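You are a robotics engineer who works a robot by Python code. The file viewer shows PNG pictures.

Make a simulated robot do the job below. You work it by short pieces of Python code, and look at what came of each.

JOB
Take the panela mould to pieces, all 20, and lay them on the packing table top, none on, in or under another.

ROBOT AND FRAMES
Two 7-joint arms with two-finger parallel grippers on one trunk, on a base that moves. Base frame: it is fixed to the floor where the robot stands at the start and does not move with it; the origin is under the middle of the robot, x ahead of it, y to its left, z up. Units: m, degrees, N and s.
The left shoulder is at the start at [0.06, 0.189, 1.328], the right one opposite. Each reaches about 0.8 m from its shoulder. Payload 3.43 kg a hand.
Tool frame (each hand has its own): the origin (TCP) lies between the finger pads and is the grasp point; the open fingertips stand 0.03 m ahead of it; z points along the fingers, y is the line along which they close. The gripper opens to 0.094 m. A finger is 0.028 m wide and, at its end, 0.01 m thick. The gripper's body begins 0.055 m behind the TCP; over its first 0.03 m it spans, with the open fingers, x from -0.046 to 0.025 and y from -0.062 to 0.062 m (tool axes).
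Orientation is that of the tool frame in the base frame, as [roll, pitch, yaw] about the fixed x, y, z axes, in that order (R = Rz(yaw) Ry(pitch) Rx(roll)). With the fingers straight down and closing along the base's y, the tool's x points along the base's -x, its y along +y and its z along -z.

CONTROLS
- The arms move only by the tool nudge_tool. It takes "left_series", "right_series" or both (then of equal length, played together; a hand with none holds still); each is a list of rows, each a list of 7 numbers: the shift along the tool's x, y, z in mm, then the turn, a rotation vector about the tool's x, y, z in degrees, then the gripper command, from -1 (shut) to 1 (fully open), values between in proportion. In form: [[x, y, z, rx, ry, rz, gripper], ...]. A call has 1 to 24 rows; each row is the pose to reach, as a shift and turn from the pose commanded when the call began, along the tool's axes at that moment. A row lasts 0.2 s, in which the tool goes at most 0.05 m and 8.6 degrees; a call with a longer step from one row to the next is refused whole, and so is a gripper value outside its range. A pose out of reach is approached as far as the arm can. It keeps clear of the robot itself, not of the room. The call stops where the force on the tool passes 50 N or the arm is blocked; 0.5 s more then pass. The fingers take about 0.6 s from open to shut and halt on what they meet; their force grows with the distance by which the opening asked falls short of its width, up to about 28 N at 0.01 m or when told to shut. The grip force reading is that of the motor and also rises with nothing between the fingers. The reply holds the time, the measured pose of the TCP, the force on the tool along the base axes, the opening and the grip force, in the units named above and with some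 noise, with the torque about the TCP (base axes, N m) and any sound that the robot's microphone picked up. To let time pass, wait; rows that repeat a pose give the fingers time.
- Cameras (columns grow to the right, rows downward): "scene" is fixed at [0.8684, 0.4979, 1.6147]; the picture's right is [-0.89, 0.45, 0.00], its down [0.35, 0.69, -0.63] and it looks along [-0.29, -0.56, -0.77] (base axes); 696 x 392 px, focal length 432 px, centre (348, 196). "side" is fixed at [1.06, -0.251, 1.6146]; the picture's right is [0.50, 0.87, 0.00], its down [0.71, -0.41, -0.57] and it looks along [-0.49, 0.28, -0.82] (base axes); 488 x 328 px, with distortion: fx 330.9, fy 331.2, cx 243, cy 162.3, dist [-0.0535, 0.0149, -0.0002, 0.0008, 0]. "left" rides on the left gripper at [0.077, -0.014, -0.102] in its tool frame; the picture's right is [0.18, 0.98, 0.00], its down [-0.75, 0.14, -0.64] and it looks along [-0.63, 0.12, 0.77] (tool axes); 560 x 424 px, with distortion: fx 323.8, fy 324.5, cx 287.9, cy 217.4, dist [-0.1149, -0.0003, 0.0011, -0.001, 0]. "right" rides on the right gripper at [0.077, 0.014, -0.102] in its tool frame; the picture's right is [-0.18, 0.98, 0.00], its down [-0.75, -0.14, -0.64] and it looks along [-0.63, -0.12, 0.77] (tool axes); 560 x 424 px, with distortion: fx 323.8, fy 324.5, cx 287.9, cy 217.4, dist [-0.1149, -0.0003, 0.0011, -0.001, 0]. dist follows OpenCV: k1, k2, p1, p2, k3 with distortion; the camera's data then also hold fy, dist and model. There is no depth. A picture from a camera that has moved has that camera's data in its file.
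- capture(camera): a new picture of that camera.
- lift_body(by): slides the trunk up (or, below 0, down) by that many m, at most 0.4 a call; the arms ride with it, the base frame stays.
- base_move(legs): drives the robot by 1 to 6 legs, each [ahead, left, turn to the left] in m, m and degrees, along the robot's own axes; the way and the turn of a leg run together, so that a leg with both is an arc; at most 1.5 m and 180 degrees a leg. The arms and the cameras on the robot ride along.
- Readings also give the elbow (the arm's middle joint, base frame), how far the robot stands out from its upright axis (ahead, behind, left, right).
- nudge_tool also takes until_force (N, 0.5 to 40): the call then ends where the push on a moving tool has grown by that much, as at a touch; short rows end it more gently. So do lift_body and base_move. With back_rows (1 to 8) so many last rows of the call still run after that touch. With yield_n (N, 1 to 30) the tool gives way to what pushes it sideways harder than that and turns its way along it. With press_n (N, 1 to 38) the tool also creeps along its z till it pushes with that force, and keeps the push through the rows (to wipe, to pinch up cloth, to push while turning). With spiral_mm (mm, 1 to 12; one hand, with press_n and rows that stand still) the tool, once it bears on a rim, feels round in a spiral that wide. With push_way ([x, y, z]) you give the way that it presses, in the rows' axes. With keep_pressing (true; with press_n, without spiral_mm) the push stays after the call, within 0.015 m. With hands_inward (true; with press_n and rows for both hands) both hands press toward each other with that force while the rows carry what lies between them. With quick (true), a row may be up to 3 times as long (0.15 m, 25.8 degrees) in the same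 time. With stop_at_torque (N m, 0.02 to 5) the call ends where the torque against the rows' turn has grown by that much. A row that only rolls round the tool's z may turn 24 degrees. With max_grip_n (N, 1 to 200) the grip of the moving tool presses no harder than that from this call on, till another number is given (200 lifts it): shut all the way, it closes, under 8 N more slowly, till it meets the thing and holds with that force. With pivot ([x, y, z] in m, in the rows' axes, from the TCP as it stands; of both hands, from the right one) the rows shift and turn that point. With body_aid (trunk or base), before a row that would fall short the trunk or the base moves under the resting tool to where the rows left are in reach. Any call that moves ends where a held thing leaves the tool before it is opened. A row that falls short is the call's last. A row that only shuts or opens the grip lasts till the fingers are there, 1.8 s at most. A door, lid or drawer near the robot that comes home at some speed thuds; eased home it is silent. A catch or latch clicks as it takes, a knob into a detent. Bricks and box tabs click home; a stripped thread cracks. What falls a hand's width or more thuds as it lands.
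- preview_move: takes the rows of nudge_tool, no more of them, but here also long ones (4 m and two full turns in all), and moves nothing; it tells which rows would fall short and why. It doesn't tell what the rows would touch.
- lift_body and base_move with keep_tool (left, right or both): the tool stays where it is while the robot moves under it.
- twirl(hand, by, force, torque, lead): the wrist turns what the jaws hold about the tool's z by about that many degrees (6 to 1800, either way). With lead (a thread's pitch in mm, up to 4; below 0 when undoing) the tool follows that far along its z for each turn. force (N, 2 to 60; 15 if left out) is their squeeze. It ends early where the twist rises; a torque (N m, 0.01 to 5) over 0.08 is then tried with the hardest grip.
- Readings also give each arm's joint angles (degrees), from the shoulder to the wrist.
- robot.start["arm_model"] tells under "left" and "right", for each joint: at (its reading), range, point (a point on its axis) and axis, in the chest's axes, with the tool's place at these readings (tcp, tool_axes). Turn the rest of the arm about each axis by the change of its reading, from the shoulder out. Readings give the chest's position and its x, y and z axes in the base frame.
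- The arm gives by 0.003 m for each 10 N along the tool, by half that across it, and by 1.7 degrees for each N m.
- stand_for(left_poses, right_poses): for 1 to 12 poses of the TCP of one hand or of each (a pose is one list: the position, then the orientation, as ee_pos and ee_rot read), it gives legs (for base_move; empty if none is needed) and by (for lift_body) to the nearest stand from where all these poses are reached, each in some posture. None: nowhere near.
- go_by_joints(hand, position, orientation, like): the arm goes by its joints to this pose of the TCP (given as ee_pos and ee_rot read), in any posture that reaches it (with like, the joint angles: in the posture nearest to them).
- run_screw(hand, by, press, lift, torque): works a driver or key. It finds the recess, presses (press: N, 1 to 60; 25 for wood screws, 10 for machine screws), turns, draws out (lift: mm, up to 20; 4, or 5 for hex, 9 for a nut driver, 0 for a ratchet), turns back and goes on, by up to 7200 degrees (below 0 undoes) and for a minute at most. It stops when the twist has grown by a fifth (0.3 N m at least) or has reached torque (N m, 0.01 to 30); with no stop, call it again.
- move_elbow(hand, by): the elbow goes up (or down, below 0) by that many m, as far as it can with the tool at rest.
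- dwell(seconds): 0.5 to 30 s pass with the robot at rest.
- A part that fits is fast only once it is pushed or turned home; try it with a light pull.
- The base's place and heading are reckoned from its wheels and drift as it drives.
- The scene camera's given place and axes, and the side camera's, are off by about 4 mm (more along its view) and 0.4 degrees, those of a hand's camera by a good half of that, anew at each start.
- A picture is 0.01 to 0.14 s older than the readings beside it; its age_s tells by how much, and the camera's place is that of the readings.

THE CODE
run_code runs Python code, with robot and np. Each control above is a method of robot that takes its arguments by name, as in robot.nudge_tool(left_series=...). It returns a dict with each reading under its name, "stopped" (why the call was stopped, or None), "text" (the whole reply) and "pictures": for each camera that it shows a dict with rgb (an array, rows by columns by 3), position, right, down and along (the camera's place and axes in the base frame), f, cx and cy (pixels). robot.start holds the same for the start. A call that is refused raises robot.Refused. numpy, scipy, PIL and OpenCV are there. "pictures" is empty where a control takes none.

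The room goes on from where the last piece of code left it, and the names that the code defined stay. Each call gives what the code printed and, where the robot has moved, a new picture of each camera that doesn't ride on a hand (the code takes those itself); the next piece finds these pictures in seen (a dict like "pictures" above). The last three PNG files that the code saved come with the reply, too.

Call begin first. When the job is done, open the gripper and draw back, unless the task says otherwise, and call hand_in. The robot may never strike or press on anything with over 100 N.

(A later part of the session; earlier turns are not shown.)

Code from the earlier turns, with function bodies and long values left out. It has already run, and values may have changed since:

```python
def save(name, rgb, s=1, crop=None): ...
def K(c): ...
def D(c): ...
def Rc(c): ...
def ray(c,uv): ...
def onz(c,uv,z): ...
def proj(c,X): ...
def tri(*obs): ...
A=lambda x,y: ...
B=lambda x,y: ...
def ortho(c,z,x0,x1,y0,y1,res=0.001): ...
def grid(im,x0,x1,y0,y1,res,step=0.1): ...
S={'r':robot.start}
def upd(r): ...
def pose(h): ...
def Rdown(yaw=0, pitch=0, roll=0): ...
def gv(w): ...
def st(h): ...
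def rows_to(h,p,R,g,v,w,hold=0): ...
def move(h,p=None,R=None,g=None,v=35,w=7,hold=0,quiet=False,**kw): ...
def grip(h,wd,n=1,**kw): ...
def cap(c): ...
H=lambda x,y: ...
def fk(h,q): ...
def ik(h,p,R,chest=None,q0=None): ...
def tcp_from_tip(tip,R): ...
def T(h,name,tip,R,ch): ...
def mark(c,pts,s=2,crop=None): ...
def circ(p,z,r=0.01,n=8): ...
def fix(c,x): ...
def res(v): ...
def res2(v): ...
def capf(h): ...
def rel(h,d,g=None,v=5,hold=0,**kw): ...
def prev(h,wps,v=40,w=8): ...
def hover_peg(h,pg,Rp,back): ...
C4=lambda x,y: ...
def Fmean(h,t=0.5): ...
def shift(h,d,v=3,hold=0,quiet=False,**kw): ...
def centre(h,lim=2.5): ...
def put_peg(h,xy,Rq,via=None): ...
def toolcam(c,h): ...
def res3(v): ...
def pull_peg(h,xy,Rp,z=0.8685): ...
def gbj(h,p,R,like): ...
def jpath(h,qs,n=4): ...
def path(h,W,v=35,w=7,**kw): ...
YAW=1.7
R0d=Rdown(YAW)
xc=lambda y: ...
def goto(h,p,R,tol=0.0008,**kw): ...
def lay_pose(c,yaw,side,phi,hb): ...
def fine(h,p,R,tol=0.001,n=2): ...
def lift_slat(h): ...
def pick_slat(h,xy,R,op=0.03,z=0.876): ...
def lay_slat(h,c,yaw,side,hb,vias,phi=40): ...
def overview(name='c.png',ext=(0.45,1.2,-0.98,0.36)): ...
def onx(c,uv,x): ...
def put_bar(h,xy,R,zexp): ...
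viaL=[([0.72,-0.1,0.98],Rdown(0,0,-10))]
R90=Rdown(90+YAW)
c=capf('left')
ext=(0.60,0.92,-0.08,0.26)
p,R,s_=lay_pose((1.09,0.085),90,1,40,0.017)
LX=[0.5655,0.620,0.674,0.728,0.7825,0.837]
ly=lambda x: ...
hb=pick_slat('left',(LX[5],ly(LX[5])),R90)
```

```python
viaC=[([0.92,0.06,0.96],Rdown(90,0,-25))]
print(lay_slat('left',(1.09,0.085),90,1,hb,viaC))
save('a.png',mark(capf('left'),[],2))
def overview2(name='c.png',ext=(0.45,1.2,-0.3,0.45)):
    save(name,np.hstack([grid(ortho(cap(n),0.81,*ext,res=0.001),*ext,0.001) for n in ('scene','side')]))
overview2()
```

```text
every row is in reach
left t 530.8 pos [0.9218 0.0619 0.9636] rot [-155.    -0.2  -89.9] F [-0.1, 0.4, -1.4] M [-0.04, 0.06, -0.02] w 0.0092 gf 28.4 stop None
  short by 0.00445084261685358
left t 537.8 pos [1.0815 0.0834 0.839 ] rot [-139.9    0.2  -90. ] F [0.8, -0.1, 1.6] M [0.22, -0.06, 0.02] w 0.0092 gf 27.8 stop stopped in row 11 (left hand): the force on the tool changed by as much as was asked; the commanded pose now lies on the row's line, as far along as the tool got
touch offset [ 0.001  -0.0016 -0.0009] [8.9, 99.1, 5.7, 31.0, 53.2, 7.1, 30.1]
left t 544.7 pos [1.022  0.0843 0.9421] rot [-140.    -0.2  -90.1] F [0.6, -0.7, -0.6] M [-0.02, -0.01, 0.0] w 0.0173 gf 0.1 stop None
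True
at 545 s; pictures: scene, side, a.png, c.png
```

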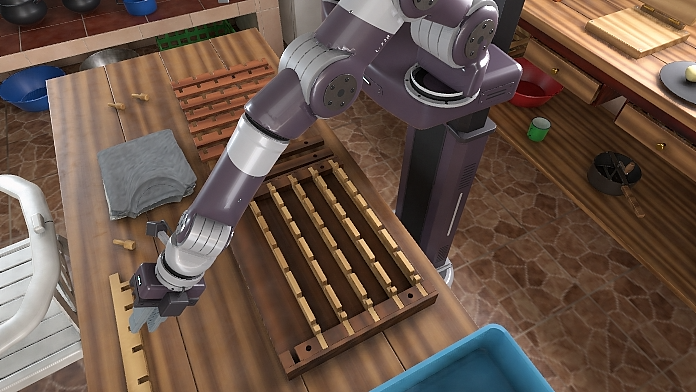

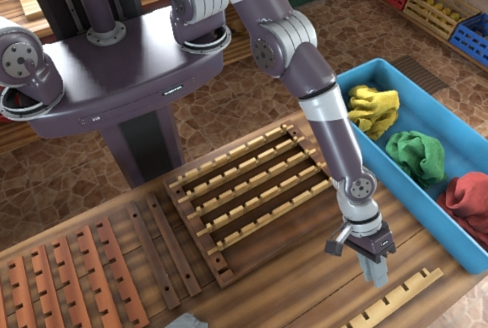

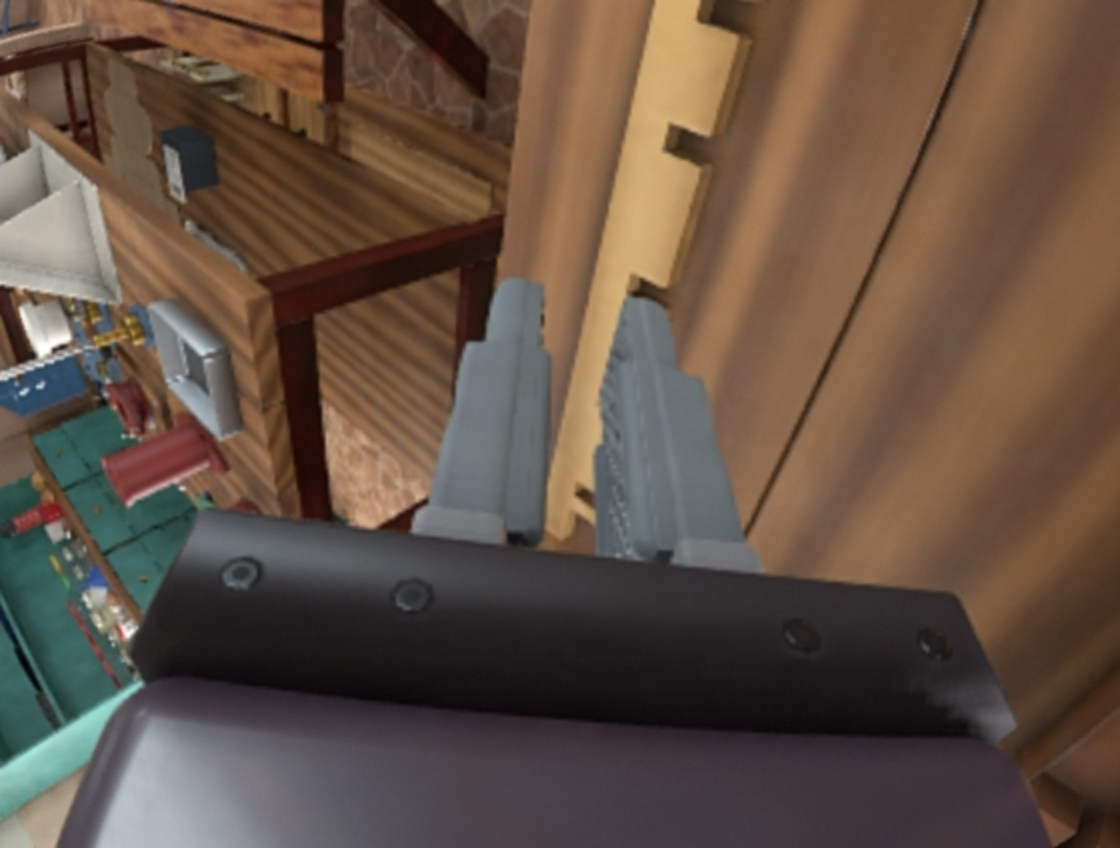

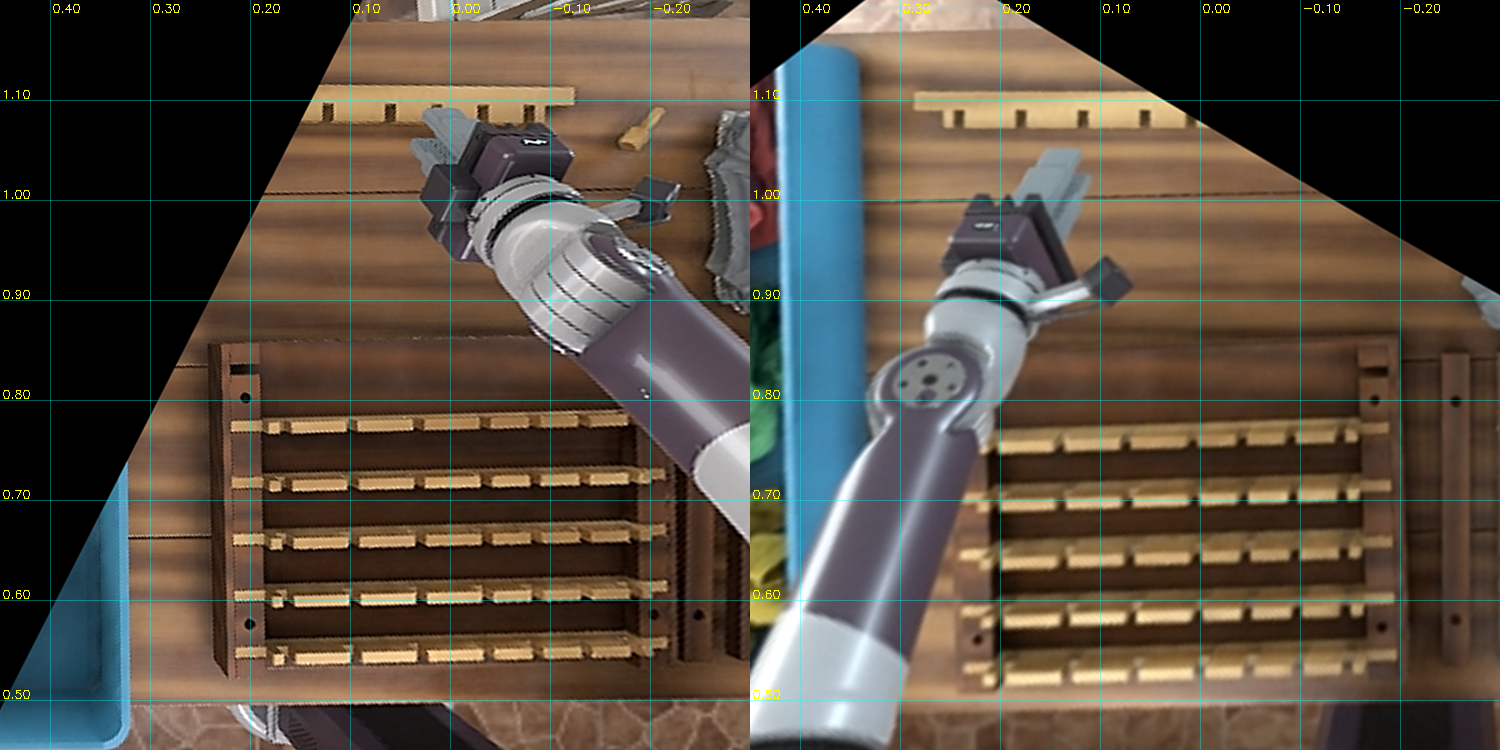

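```python
for i,xx in [(4,1.035),(3,0.98)]:
    x=LX[i]-0.002
    r=prev('left',[([0.85,0.04,0.99],Rdown(90,0,-10)),([x,ly(x),0.95],R90),([x,ly(x),0.876],R90)])
    if 'every row' not in r['text']: break
    move('left',[0.85,0.04,0.99],Rdown(90,0,-10),quiet=True)
    hb=pick_slat('left',(x,ly(x)),R90);print(hb,S['r']['left_joint angles'])
    if not hb: break
    ok=lay_slat('left',(xx,0.085),90,1,hb,[([0.88,0.06,0.97],Rdown(90,0,-20))]);print(ok)
    if not ok: break
overview2()
```

```text
every row is in reach
left t 550.1 pos [0.7813 0.0204 0.9057] rot [-179.9   -0.1  -88.6] F [0.1, 0.5, 0.3] M [0.04, 0.03, 0.01] w 0.0302 gf 0.1 stop None
left t 552.2 pos [0.7806 0.0198 0.8757] rot [180.    0.  -88.6] F [-0.1, -0.2, 0.5] M [-0.01, 0.02, 0.02] w 0.0302 gf 0.0 stop None
  side force -1.2 [ 1.2 -0.5  0.5] w 0.0092
  side force -0.0 [ 0.   0.9 -0.3] w 0.0092
left t 557.9 pos [0.7801 0.0208 0.9047] rot [179.9   0.1 -88.5] F [-1.0, 0.3, -1.1] M [-0.03, -0.02, 0.0] w 0.0092 gf 28.9 stop None
left t 560.8 pos [0.7802 0.0208 0.9634] rot [179.9   0.1 -88.5] F [-0.5, -0.9, 0.0] M [-0.01, 0.02, 0.03] w 0.0092 gf 27.8 stop None
0.016700000000000048 [2.7, 52.4, -0.4, 120.5, -0.4, 7.5, 89.2]
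every row is in reach
left t 568.0 pos [1.026  0.0847 0.8394] rot [-140.1    0.   -89.9] F [0.5, 0.7, -0.5] M [0.08, -0.05, -0.05] w 0.0092 gf 28.1 stop stopped in row 11 (left hand): the force on the tool changed by as much as was asked; the commanded pose now lies on the row's line, as far along as the tool got
touch offset [-0.0003 -0.0003  0.0004] [9.8, 75.9, 53.7, 8.0, 67.1, 6.9, 15.6]
left t 575.0 pos [0.9682 0.0847 0.9397] rot [-139.9    0.   -90. ] F [0.0, 0.4, -0.2] M [0.0, -0.01, 0.02] w 0.0174 gf 0.0 stop None
True
every row is in reach
left t 577.1 pos [0.8475 0.0424 0.993 ] rot [-169.7   -0.1  -90.3] F [-0.4, -0.2, -0.7] M [0.0, -0.01, 0.04] w 0.0174 gf 0.1 stop None
  short by 0.004583666654546308
left t 578.7 pos [0.728  0.0155 0.9475] rot [179.5  -0.3 -88.2] F [-0.5, 0.3, 0.8] M [-0.02, -0.01, -0.02] w 0.0302 gf 0.1 stop None
  short by 0.004505430057164325
left t 579.5 pos [0.7258 0.0191 0.9046] rot [179.9   0.  -88.2] F [-0.4, -0.6, -0.3] M [0.01, 0.01, 0.01] w 0.0302 gf 0.1 stop None
left t 581.5 pos [0.7251 0.0197 0.8772] rot [179.9   0.  -88.2] F [0.2, -0.2, 0.1] M [0.02, -0.01, 0.0] w 0.0302 gf 0.1 stop None
  side force -2.4 [2.4 0.3 1.6] w 0.0092
  side force 0.1 [-0.1  1.   0.3] w 0.0092
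  side force -0.9 [ 0.9  0.7 -0.9] w 0.0092
left t 588.3 pos [0.7244 0.0201 0.9071] rot [179.8   0.1 -88.2] F [-0.9, 0.1, -1.0] M [0.0, 0.0, -0.02] w 0.0092 gf 27.9 stop None
left t 591.1 pos [0.7241 0.0202 0.9676] rot [179.9   0.1 -88.2] F [0.7, -0.1, -1.0] M [0.01, 0.04, 0.0] w 0.0092 gf 28.0 stop None
0.018199999999999994 [2.9, 37.5, 22.9, 119.8, 17.1, -0.1, 71.9]
every row is in reach
left t 598.0 pos [0.9709 0.086  0.8414] rot [-140.     0.1  -89.6] F [-0.1, 0.3, -0.4] M [-0.08, 0.03, 0.02] w 0.0092 gf 27.9 stop stopped in row 10 (left hand): the force on the tool changed by as much as was asked; the commanded pose now lies on the row's line, as far along as the tool got
touch offset [0.0006 0.001  0.0013] [11.0, 64.2, 77.0, 1.4, 107.7, 7.0, -26.0]
left t 605.1 pos [0.9112 0.0838 0.9408] rot [-140.1    0.1  -89.5] F [0.2, 0.3, 0.5] M [-0.01, -0.03, -0.06] w 0.0171 gf 0.0 stop None
True
at 605 s; pictures: scene, side, a.png, c.png
```

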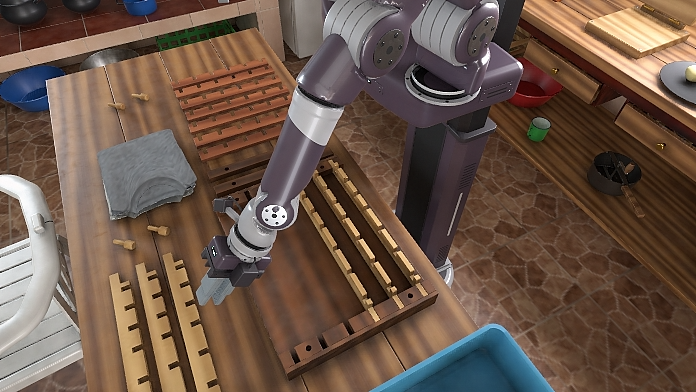

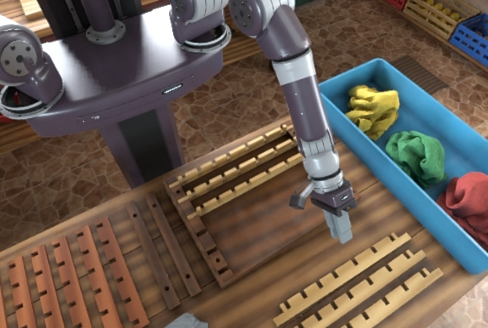

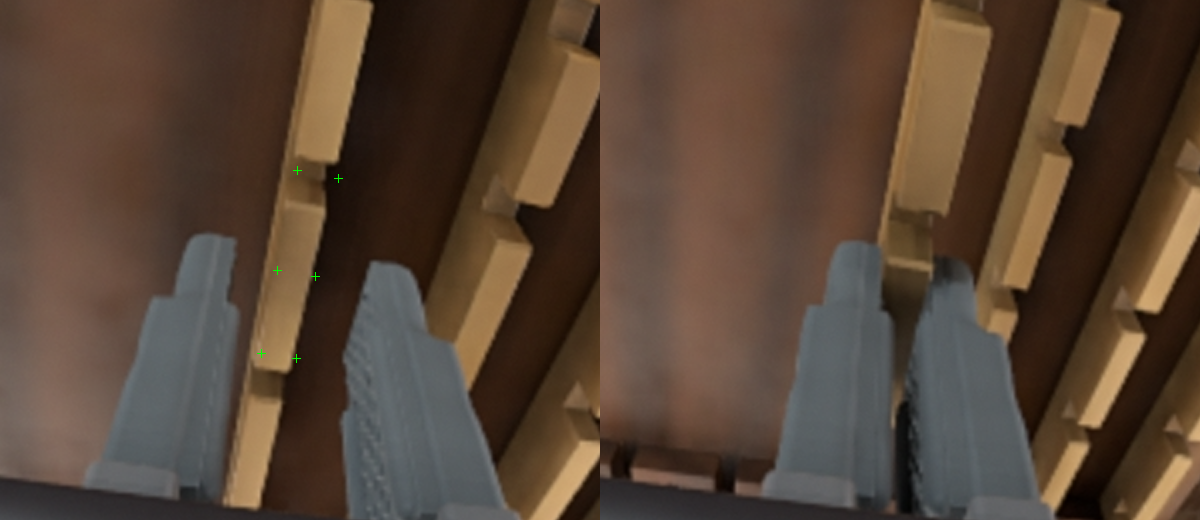

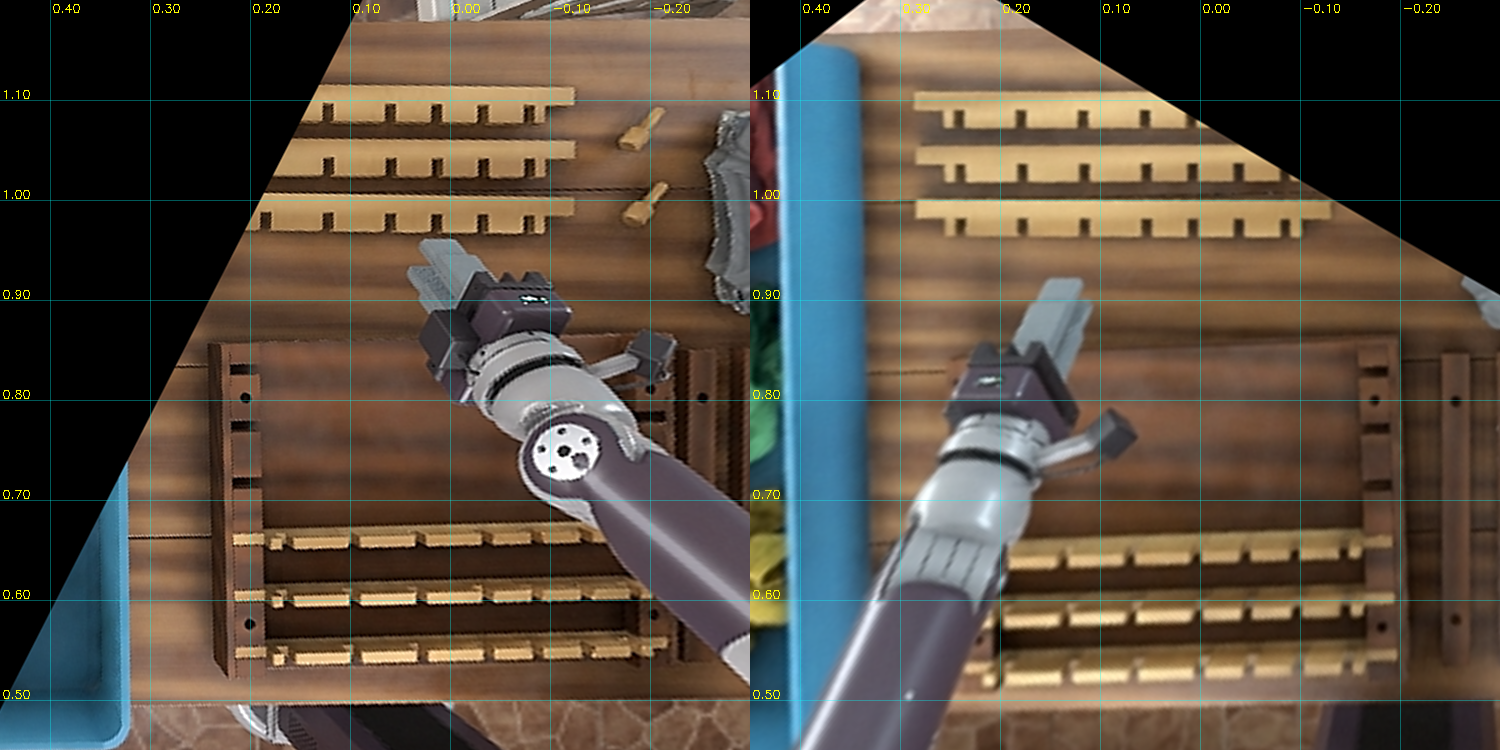

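```python
x=LX[2]-0.0015
print(S['r']['left_joint angles'])
r=prev('left',[([0.82,0.04,0.99],Rdown(90,0,-10)),([x,ly(x),0.95],R90),([x,ly(x),0.876],R90),([x,ly(x),0.965],R90)])
if 'every row' in r['text']:
    move('left',[0.82,0.04,0.99],Rdown(90,0,-10),quiet=True)
    hb=pick_slat('left',(x,ly(x)),R90);print(hb,S['r']['left_joint angles'])
    if hb: print(lay_slat('left',(0.925,0.085),90,1,hb,[([0.84,0.06,0.97],Rdown(90,0,-20))]))
overview2()
```

```text
[12.8, 21.0, 96.4, 32.0, 138.3, 11.8, -58.6]
left hand would fall short: row 1 (row 1: the arm can't take that pose from this posture; short by 0.005 m and 1.0 degrees; another posture of the arm reaches the last pose; with body_aid the robot looks for a place from which the rows are in reach)
at 605 s; pictures: scene, side, c.png
```

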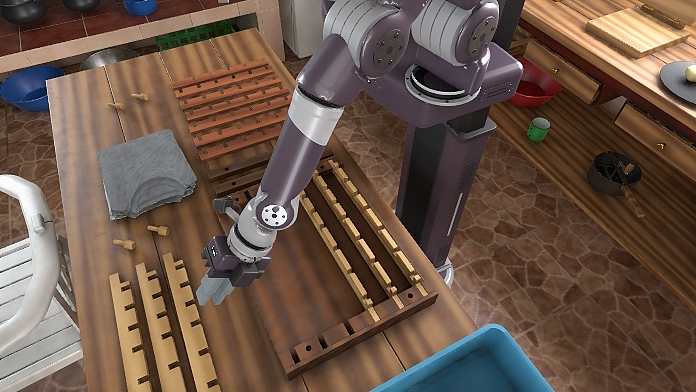

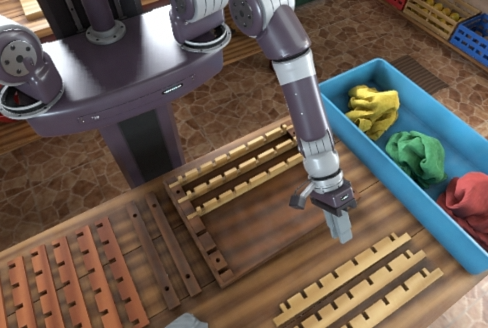

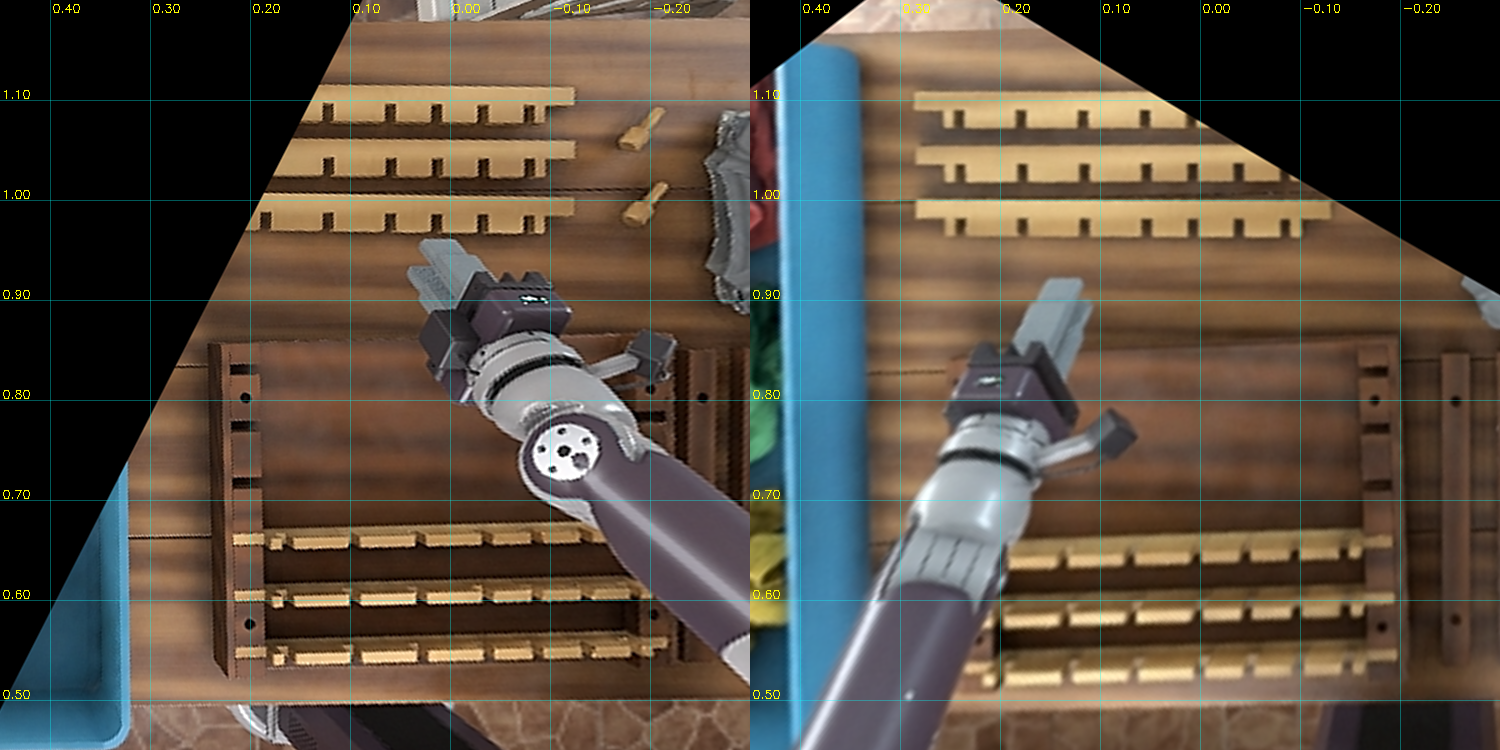

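```python
for vp in [([0.87,0.08,0.99],Rdown(90,0,-10)),([0.88,0.1,0.98],Rdown(90,0,0)),([0.85,0.04,0.99],Rdown(90,0,-10))]:
    r=prev('left',[vp,([x,ly(x),0.95],R90),([x,ly(x),0.876],R90),([x,ly(x),0.965],R90)])
    if 'every row' in r['text']: break
if 'every row' in r['text']:
    move('left',*vp,quiet=True);print(S['r']['left_joint angles'])
    hb=pick_slat('left',(x,ly(x)),R90);print(hb,S['r']['left_joint angles'])
    if hb: print(lay_slat('left',(0.925,0.085),90,1,hb,[([0.84,0.06,0.97],Rdown(90,0,-20))]))
overview2()
```

```text
left hand would fall short: row 1 (row 1: the arm can't take that pose from this posture; short by 0.014 m and 7.0 degrees; another posture of the arm reaches the last pose; with body_aid the robot looks for a place from which the rows are in reach)
left hand would fall short: row 1 (row 1: the arm can't take that pose from this posture; short by 0.024 m and 19.0 degrees; another posture of the arm reaches the last pose; with body_aid the robot looks for a place from which the rows are in reach)
left hand would fall short: row 1 (row 1: the arm can't take that pose from this posture; short by 0.017 m and 6.0 degrees; another posture of the arm reaches the last pose; with body_aid the robot looks for a place from which the rows are in reach)
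at 605 s; pictures: scene, side, c.png
```

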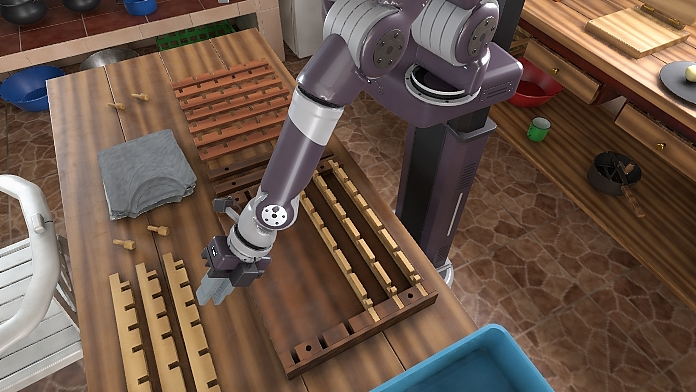

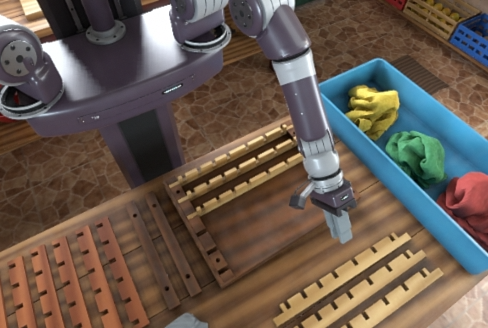

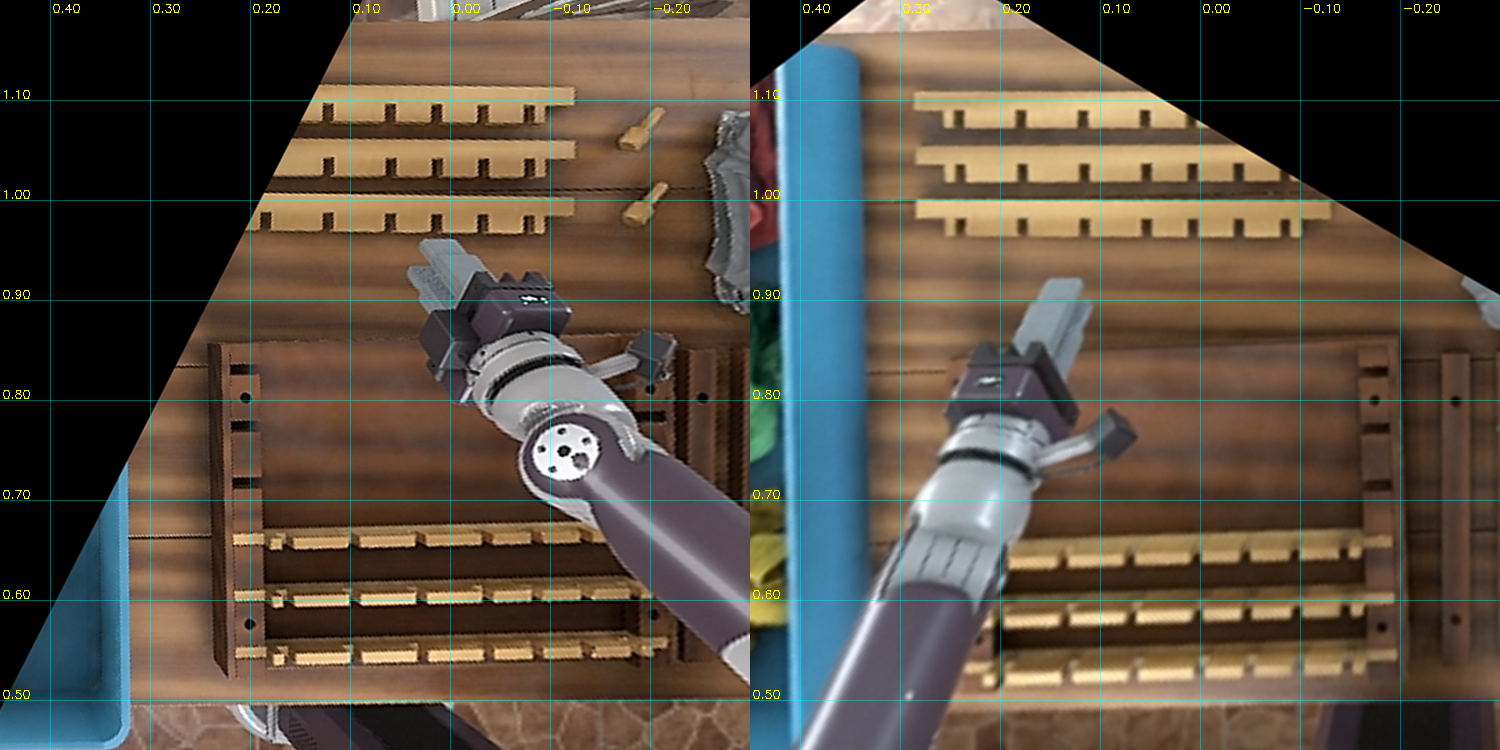

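```python
shift('left',[0,0,0.06],v=20)
try:
    gbj('left',[0.78,0.04,1.02],R90,[5,35,10,118,0,17,86])
except robot.Refused as ex: print(ex)
r=prev('left',[([x,ly(x),0.95],R90),([x,ly(x),0.876],R90),([x,ly(x),0.965],R90)])
if 'every row' in r['text'] and abs(S['r']['left_joint angles'][4])<40:
    hb=pick_slat('left',(x,ly(x)),R90);print(hb,S['r']['left_joint angles'])
    if hb: print(lay_slat('left',(0.925,0.085),90,1,hb,[([0.84,0.06,0.97],Rdown(90,0,-20))]))
overview2()
```

```text
left t 606.2 pos [0.9116 0.0837 1.0021] rot [-140.     0.2  -89.7] F [0.9, 0.3, -0.5] M [0.02, 0.0, 0.0] w 0.0171 gf 0.1 stop None
left t 608.8 pos [0.7781 0.0395 1.0199] rot [180.   -0.3 -88.4] F [0.1, -1.3, 0.8] M [-0.03, 0.01, -0.03] w 0.0171 gf 0.1 stop None
[6.1, 32.5, 18.6, 112.1, 1.1, 16.8, 84.5]
every row is in reach
left t 612.1 pos [0.6731 0.017  0.9047] rot [179.9  -0.2 -88.3] F [-0.3, -0.3, 0.0] M [-0.02, 0.0, 0.0] w 0.03 gf 0.0 stop None
left t 614.0 pos [0.6762 0.0185 0.8765] rot [179.8  -0.2 -88.3] F [0.1, -0.1, -0.1] M [0.0, -0.01, -0.02] w 0.03 gf 0.1 stop None
  side force 3.9 [-3.9  0.  -0.3] w 0.0093
  side force 3.7 [-3.7 -0.2 -0.5] w 0.0093
  side force 3.5 [-3.6  1.6 -0.2] w 0.0093
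  side force 2.6 [-2.6  0.1 -0.6] w 0.0093
  side force 1.9 [-1.9  0.2 -0.1] w 0.0093
left t 622.2 pos [0.674  0.0162 0.9049] rot [-180.     0.2  -88.3] F [-0.4, 0.2, -0.7] M [0.0, -0.02, -0.03] w 0.0092 gf 28.3 stop None
left t 625.1 pos [0.6734 0.0162 0.9642] rot [-180.     0.2  -88.3] F [0.3, 0.5, -0.4] M [0.01, 0.0, 0.0] w 0.0092 gf 27.8 stop None
0.01749999999999996 [2.8, 29.9, 34.6, 123.5, 1.1, -8.2, 88.0]
every row is in reach
left t 632.9 pos [0.9173 0.0832 0.8382] rot [-139.9    0.   -90.2] F [-0.7, 0.9, 0.1] M [-0.06, 0.0, 0.0] w 0.0092 gf 28.4 stop stopped in row 11 (left hand): the force on the tool changed by as much as was asked; the commanded pose now lies on the row's line, as far along as the tool got
touch offset [ 0.0015 -0.0018 -0.0014] [12.7, 69.7, 29.1, 77.0, -14.1, -36.0, 91.5]
left t 639.8 pos [0.8571 0.0834 0.9403] rot [-140.     0.2  -90.1] F [0.1, 0.3, -0.5] M [0.01, -0.03, -0.03] w 0.0173 gf 0.2 stop None
True
at 640 s; pictures: scene, side, a.png, c.png
```

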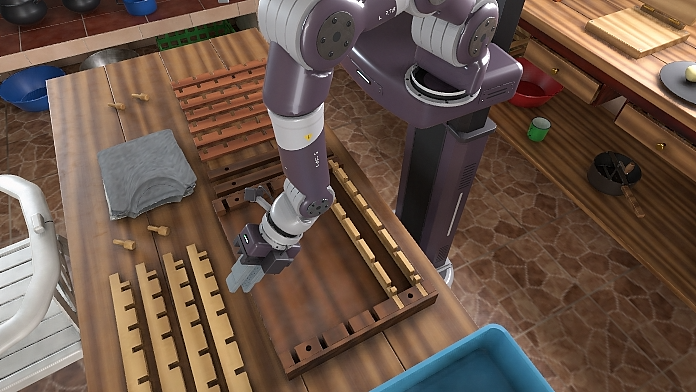

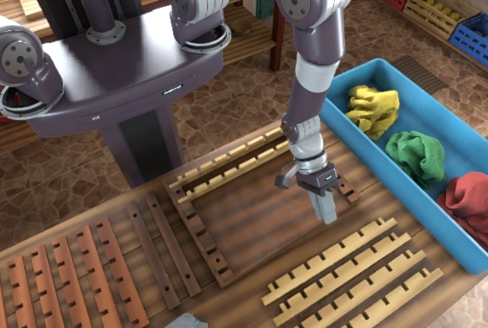

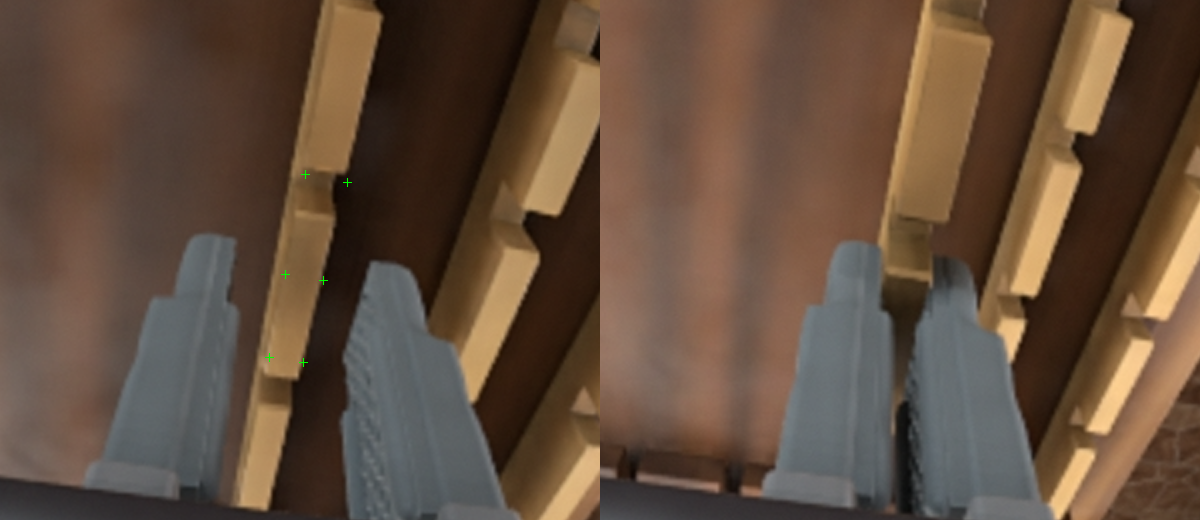

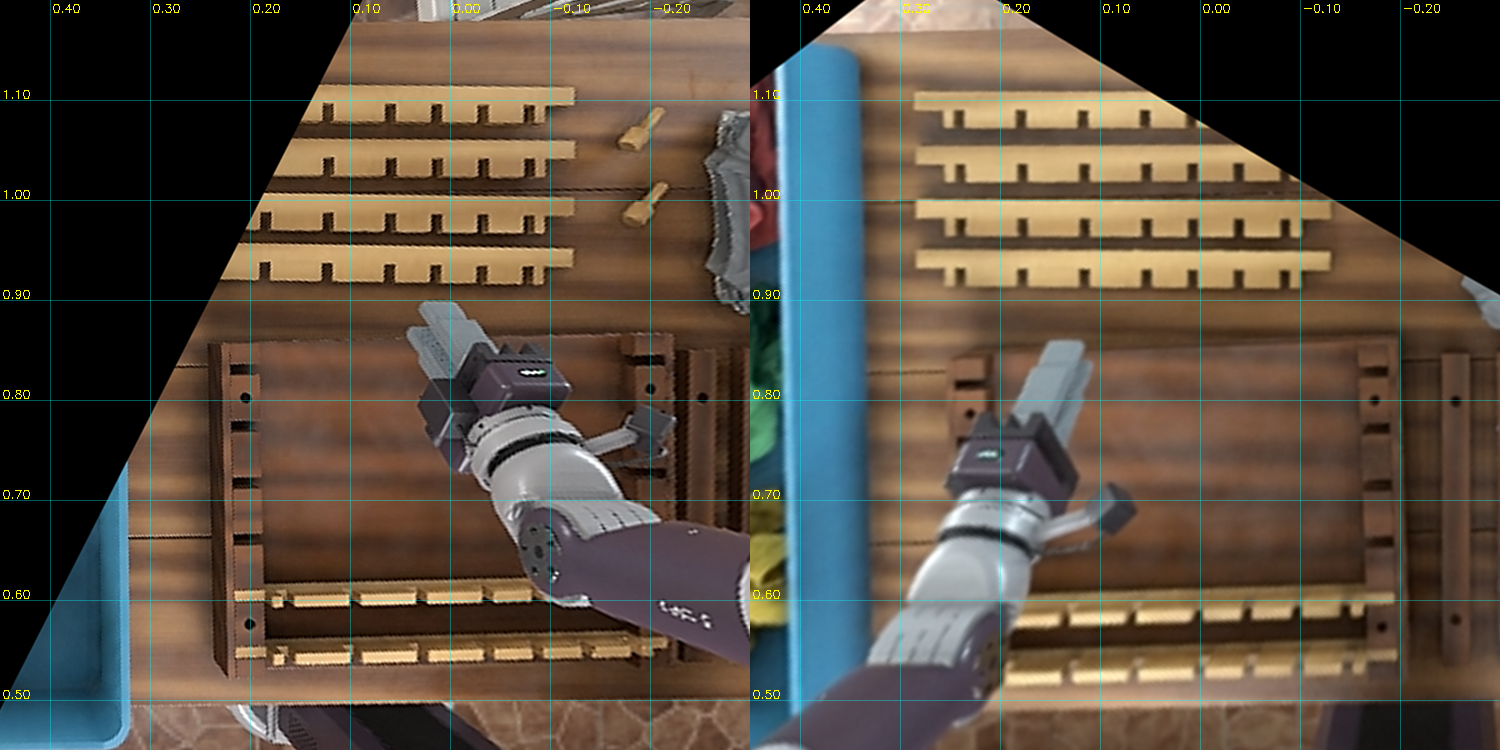

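```python
shift('left',[0,0,0.07],v=20)
gbj('left',[0.70,0.30,1.08],Rdown(45),[48,20,20,110,0,25,0])
move('right',[0.72,-0.45,1.02],Rdown(20))
move('right',[0.70,-0.10,1.0],Rdown(80),g=1);print(S['r']['right_joint angles'])
for i in (1,0):
    x=LX[i]
    p,R,s_=lay_pose((0.745,-0.85),0,1,40,0.017)
    prev('right',[([x,ly(x),0.95],R90),([x,ly(x),0.876],R90),([x,ly(x),0.965],R90),([0.74,-0.08,0.98],R90),([0.745,-0.35,0.98],Rdown(0,0,-10)),(p+[0,0,0.08],R),(p,R)])
```

```text
left t 641.0 pos [0.8567 0.0829 1.0123] rot [-140.     0.2  -90.1] F [0.0, -0.4, 0.5] M [0.0, -0.03, -0.01] w 0.0173 gf 0.0 stop None
left t 643.6 pos [0.6995 0.3008 1.0791] rot [-179.9    0.1 -135. ] F [-0.8, 0.2, -0.1] M [-0.04, 0.02, 0.01] w 0.0173 gf 0.1 stop None
[48.5, 31.3, 12.6, 103.2, 0.4, 32.7, -3.9]
right t 645.9 pos [ 0.7202 -0.4533  1.0232] rot [-179.9    0.1 -160.1] F [-0.9, 0.0, 0.2] M [0.02, -0.02, -0.01] w 0.017 gf 0.0 stop None
  short by 0.004601086828130978
right t 649.1 pos [ 0.6985 -0.0953  0.9968] rot [ 179.8    0.3 -100.1] F [-0.4, 0.1, -0.9] M [-0.01, 0.02, -0.01] w 0.0942 gf 0.1 stop None
  short by 0.005880476171195646
[-46.4, 49.1, -0.2, 113.4, 0.8, 17.5, -34.3]
every row is in reach
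right hand would fall short: row 1, 2, 3 (row 1: the arm would meet the robot's body; short by 0.014 m and 1.0 degrees; another posture of the arm reaches the last pose; with body_aid the robot looks for a place from which the rows are in reach)
at 649 s; pictures: scene, side
```

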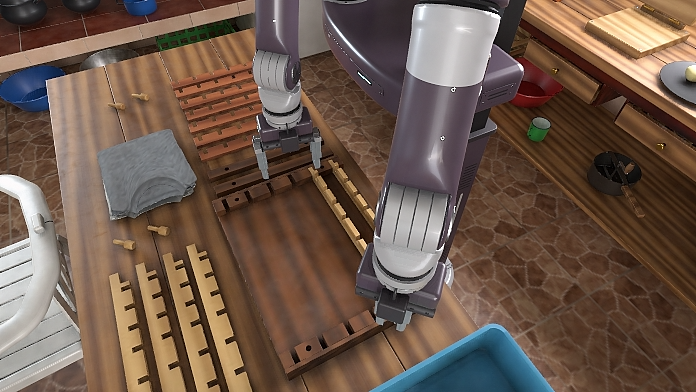

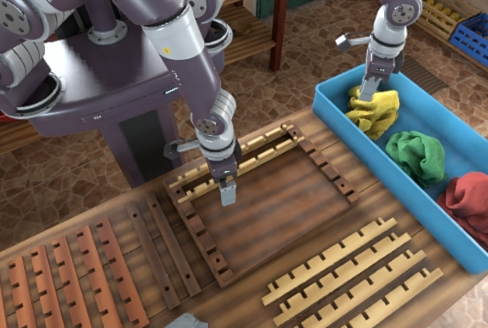

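```python
x=0.6187
hb=pick_slat('right',(x,ly(x)),R90);print(hb,S['r']['right_joint angles'])
viaR=[([0.74,-0.08,0.98],R90),([0.745,-0.35,0.98],Rdown(0,0,-10))]
if hb: print(lay_slat('right',(0.745,-0.848),0,1,hb,viaR))
overview()
```

```text
right t 650.9 pos [0.6181 0.0115 0.952 ] rot [180.   -0.3 -87.9] F [0.2, 0.4, 0.9] M [0.01, 0.0, -0.01] w 0.0296 gf 0.1 stop None
  short by 0.00446882546090134
right t 652.7 pos [0.619  0.0161 0.9055] rot [-180.    -0.1  -88.5] F [-0.2, 1.0, 0.8] M [0.02, -0.03, 0.0] w 0.0296 gf 0.1 stop None
right t 654.6 pos [0.6204 0.0147 0.875 ] rot [-180.    -0.1  -88.5] F [-0.6, -1.1, -0.8] M [0.05, -0.01, 0.0] w 0.0296 gf 0.0 stop None
  side force 0.2 [-0.2 -0.4  0.1] w 0.0092
  side force -0.6 [ 0.7 -2.4 -2.2] w 0.0092
right t 660.2 pos [0.6179 0.0154 0.9036] rot [-180.    -0.2  -88.5] F [-0.2, -0.3, -0.5] M [0.0, -0.01, 0.01] w 0.0092 gf 28.5 stop None
right t 662.9 pos [0.6183 0.0168 0.9645] rot [-180.    -0.2  -88.5] F [-0.3, 0.5, -0.6] M [-0.01, 0.02, 0.03] w 0.0092 gf 28.1 stop None
0.016000000000000014 [-65.1, 58.0, 0.6, 98.5, -0.1, 22.9, -26.3]
every row is in reach
right t 672.0 pos [ 0.7494 -0.8375  0.9165] rot [-140.3   -0.3 -179.8] F [0.4, 0.0, -0.8] M [0.05, -0.01, -0.01] w 0.0094 gf 28.1 stop None
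  short by 0.005318537768190892
right t 676.9 pos [ 0.7469 -0.8403  0.8388] rot [-139.6    0.  -179.8] F [0.0, 0.0, -1.1] M [-0.01, -0.01, 0.02] w 0.0094 gf 27.6 stop stopped in row 10 (right hand): the force on the tool changed by as much as was asked; the commanded pose now lies on the row's line, as far along as the tool got
touch offset [ 0.0019 -0.0005  0.0003] [47.5, 78.3, 29.7, 43.3, -97.4, 26.1, 43.0]
right t 684.0 pos [ 0.7468 -0.7804  0.9408] rot [-139.8   -0.5 -179.8] F [0.9, -0.2, 0.2] M [0.0, 0.02, 0.01] w 0.0172 gf 0.0 stop None
True
at 684 s; pictures: scene, side, a.png, c.png
```

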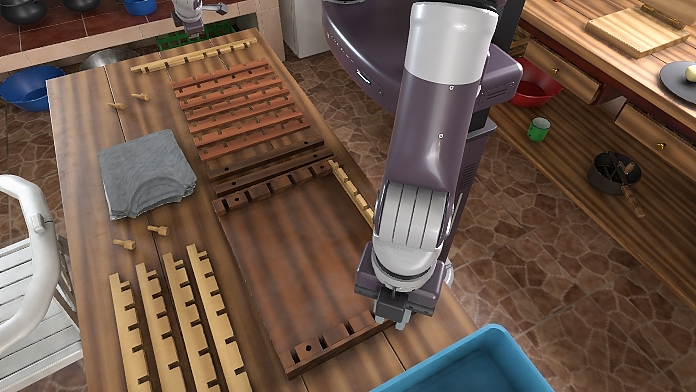

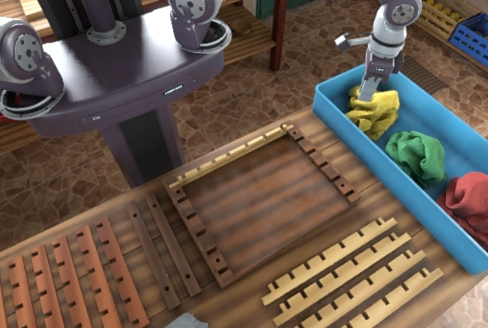

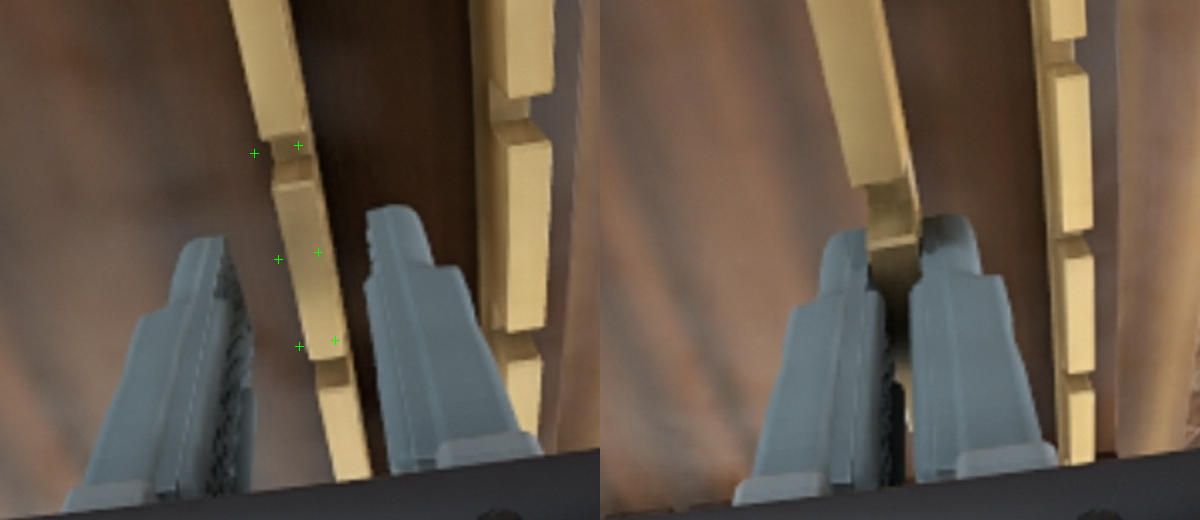

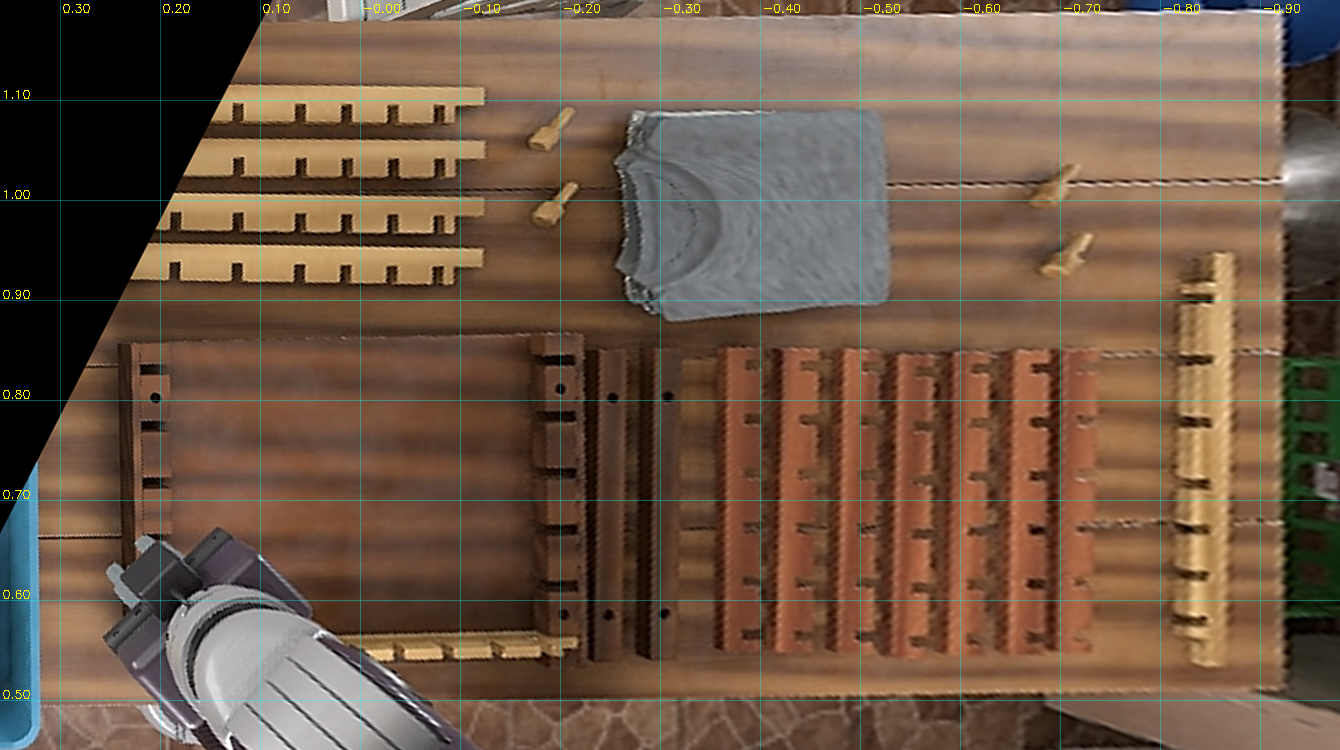

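```python
move('right',[0.72,-0.76,0.98],Rdown(0,-8),g=1);upd(robot.dwell(seconds=0.5));c=capf('right')
ext=(0.5,1.1,-0.98,-0.55)
save('a.png',mark(c,[],2))
move('right',[0.72,-0.45,1.02],Rdown(20),quiet=True)
r=upd(robot.base_move(legs=[[-0.05,0,0]]));print(r['robot x, y, heading'],r['stopped'])
move('right',[0.66,-0.10,1.0],Rdown(80),quiet=True)
x=0.564
p,R,s_=lay_pose((0.745,-0.786),0,1,40,0.017)
prev('right',[([x,ly(x),0.95],R90),([x,ly(x),0.876],R90),([x,ly(x),0.965],R90),([0.74,-0.08,0.98],R90),([0.745,-0.35,0.98],Rdown(0,0,-10)),(p+[0,0,0.08],R),(p,R)])
```

```text
right t 685.6 pos [ 0.718  -0.7615  0.9793] rot [-179.8   -8.  -180. ] F [-0.1, -0.1, 0.6] M [-0.02, 0.02, 0.02] w 0.0938 gf 0.1 stop None
[0.3322, -0.1835, -0.1] None
every row is in reach
at 693 s; pictures: scene, side, a.png
```

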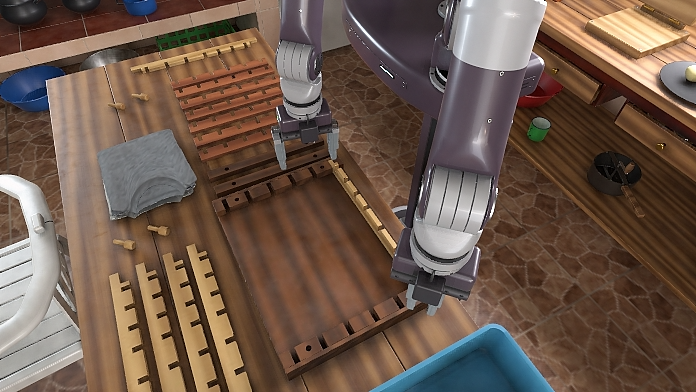

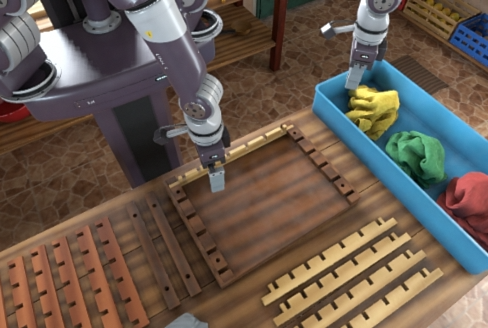

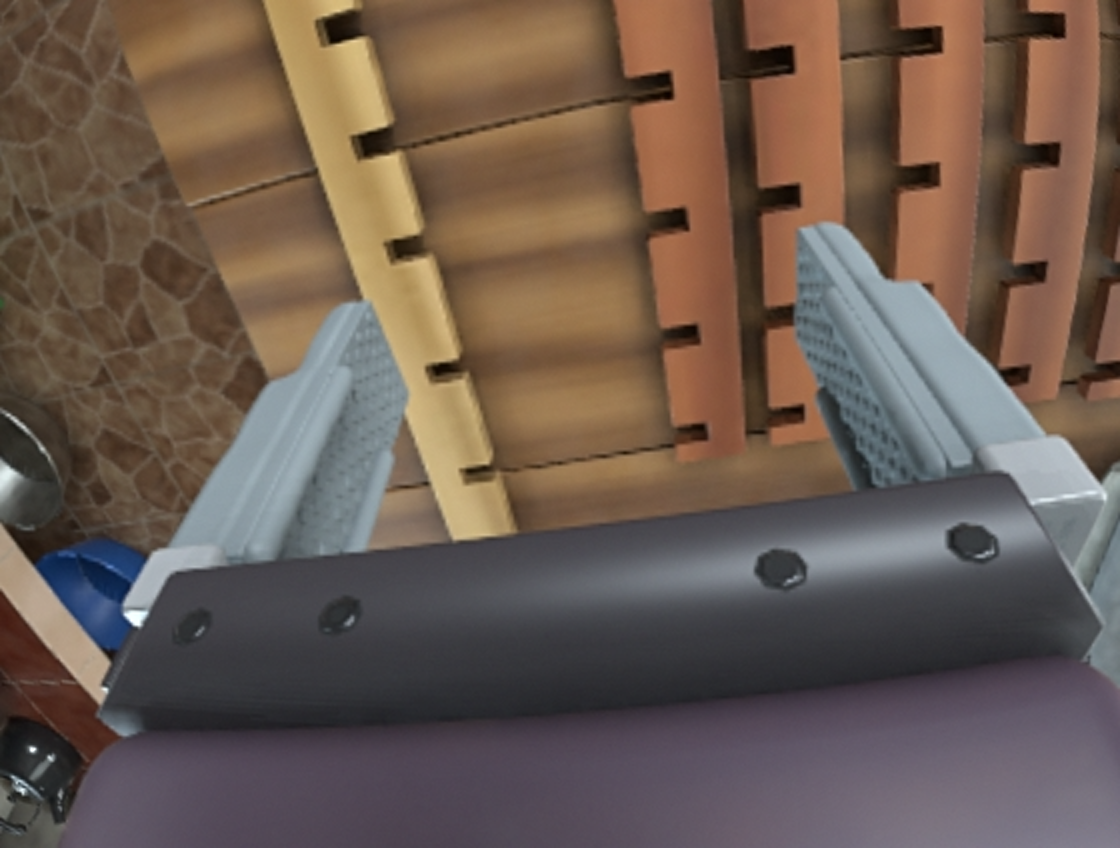

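```python
move('right',[x,ly(x),0.95],R90,g=gv(0.03));upd(robot.dwell(seconds=0.5));c=capf('right')
ext=(0.50,0.64,-0.05,0.2)
save('a.png',grid(ortho(c,0.863,*ext,res=0.00025),*ext,0.00025,0.02))
```

```text
right t 694.8 pos [0.5634 0.0136 0.9496] rot [179.9   0.3 -88.1] F [0.1, -0.6, 0.7] M [-0.04, 0.01, -0.02] w 0.0305 gf 0.1 stop None
at 695 s; pictures: scene, side, a.png
```

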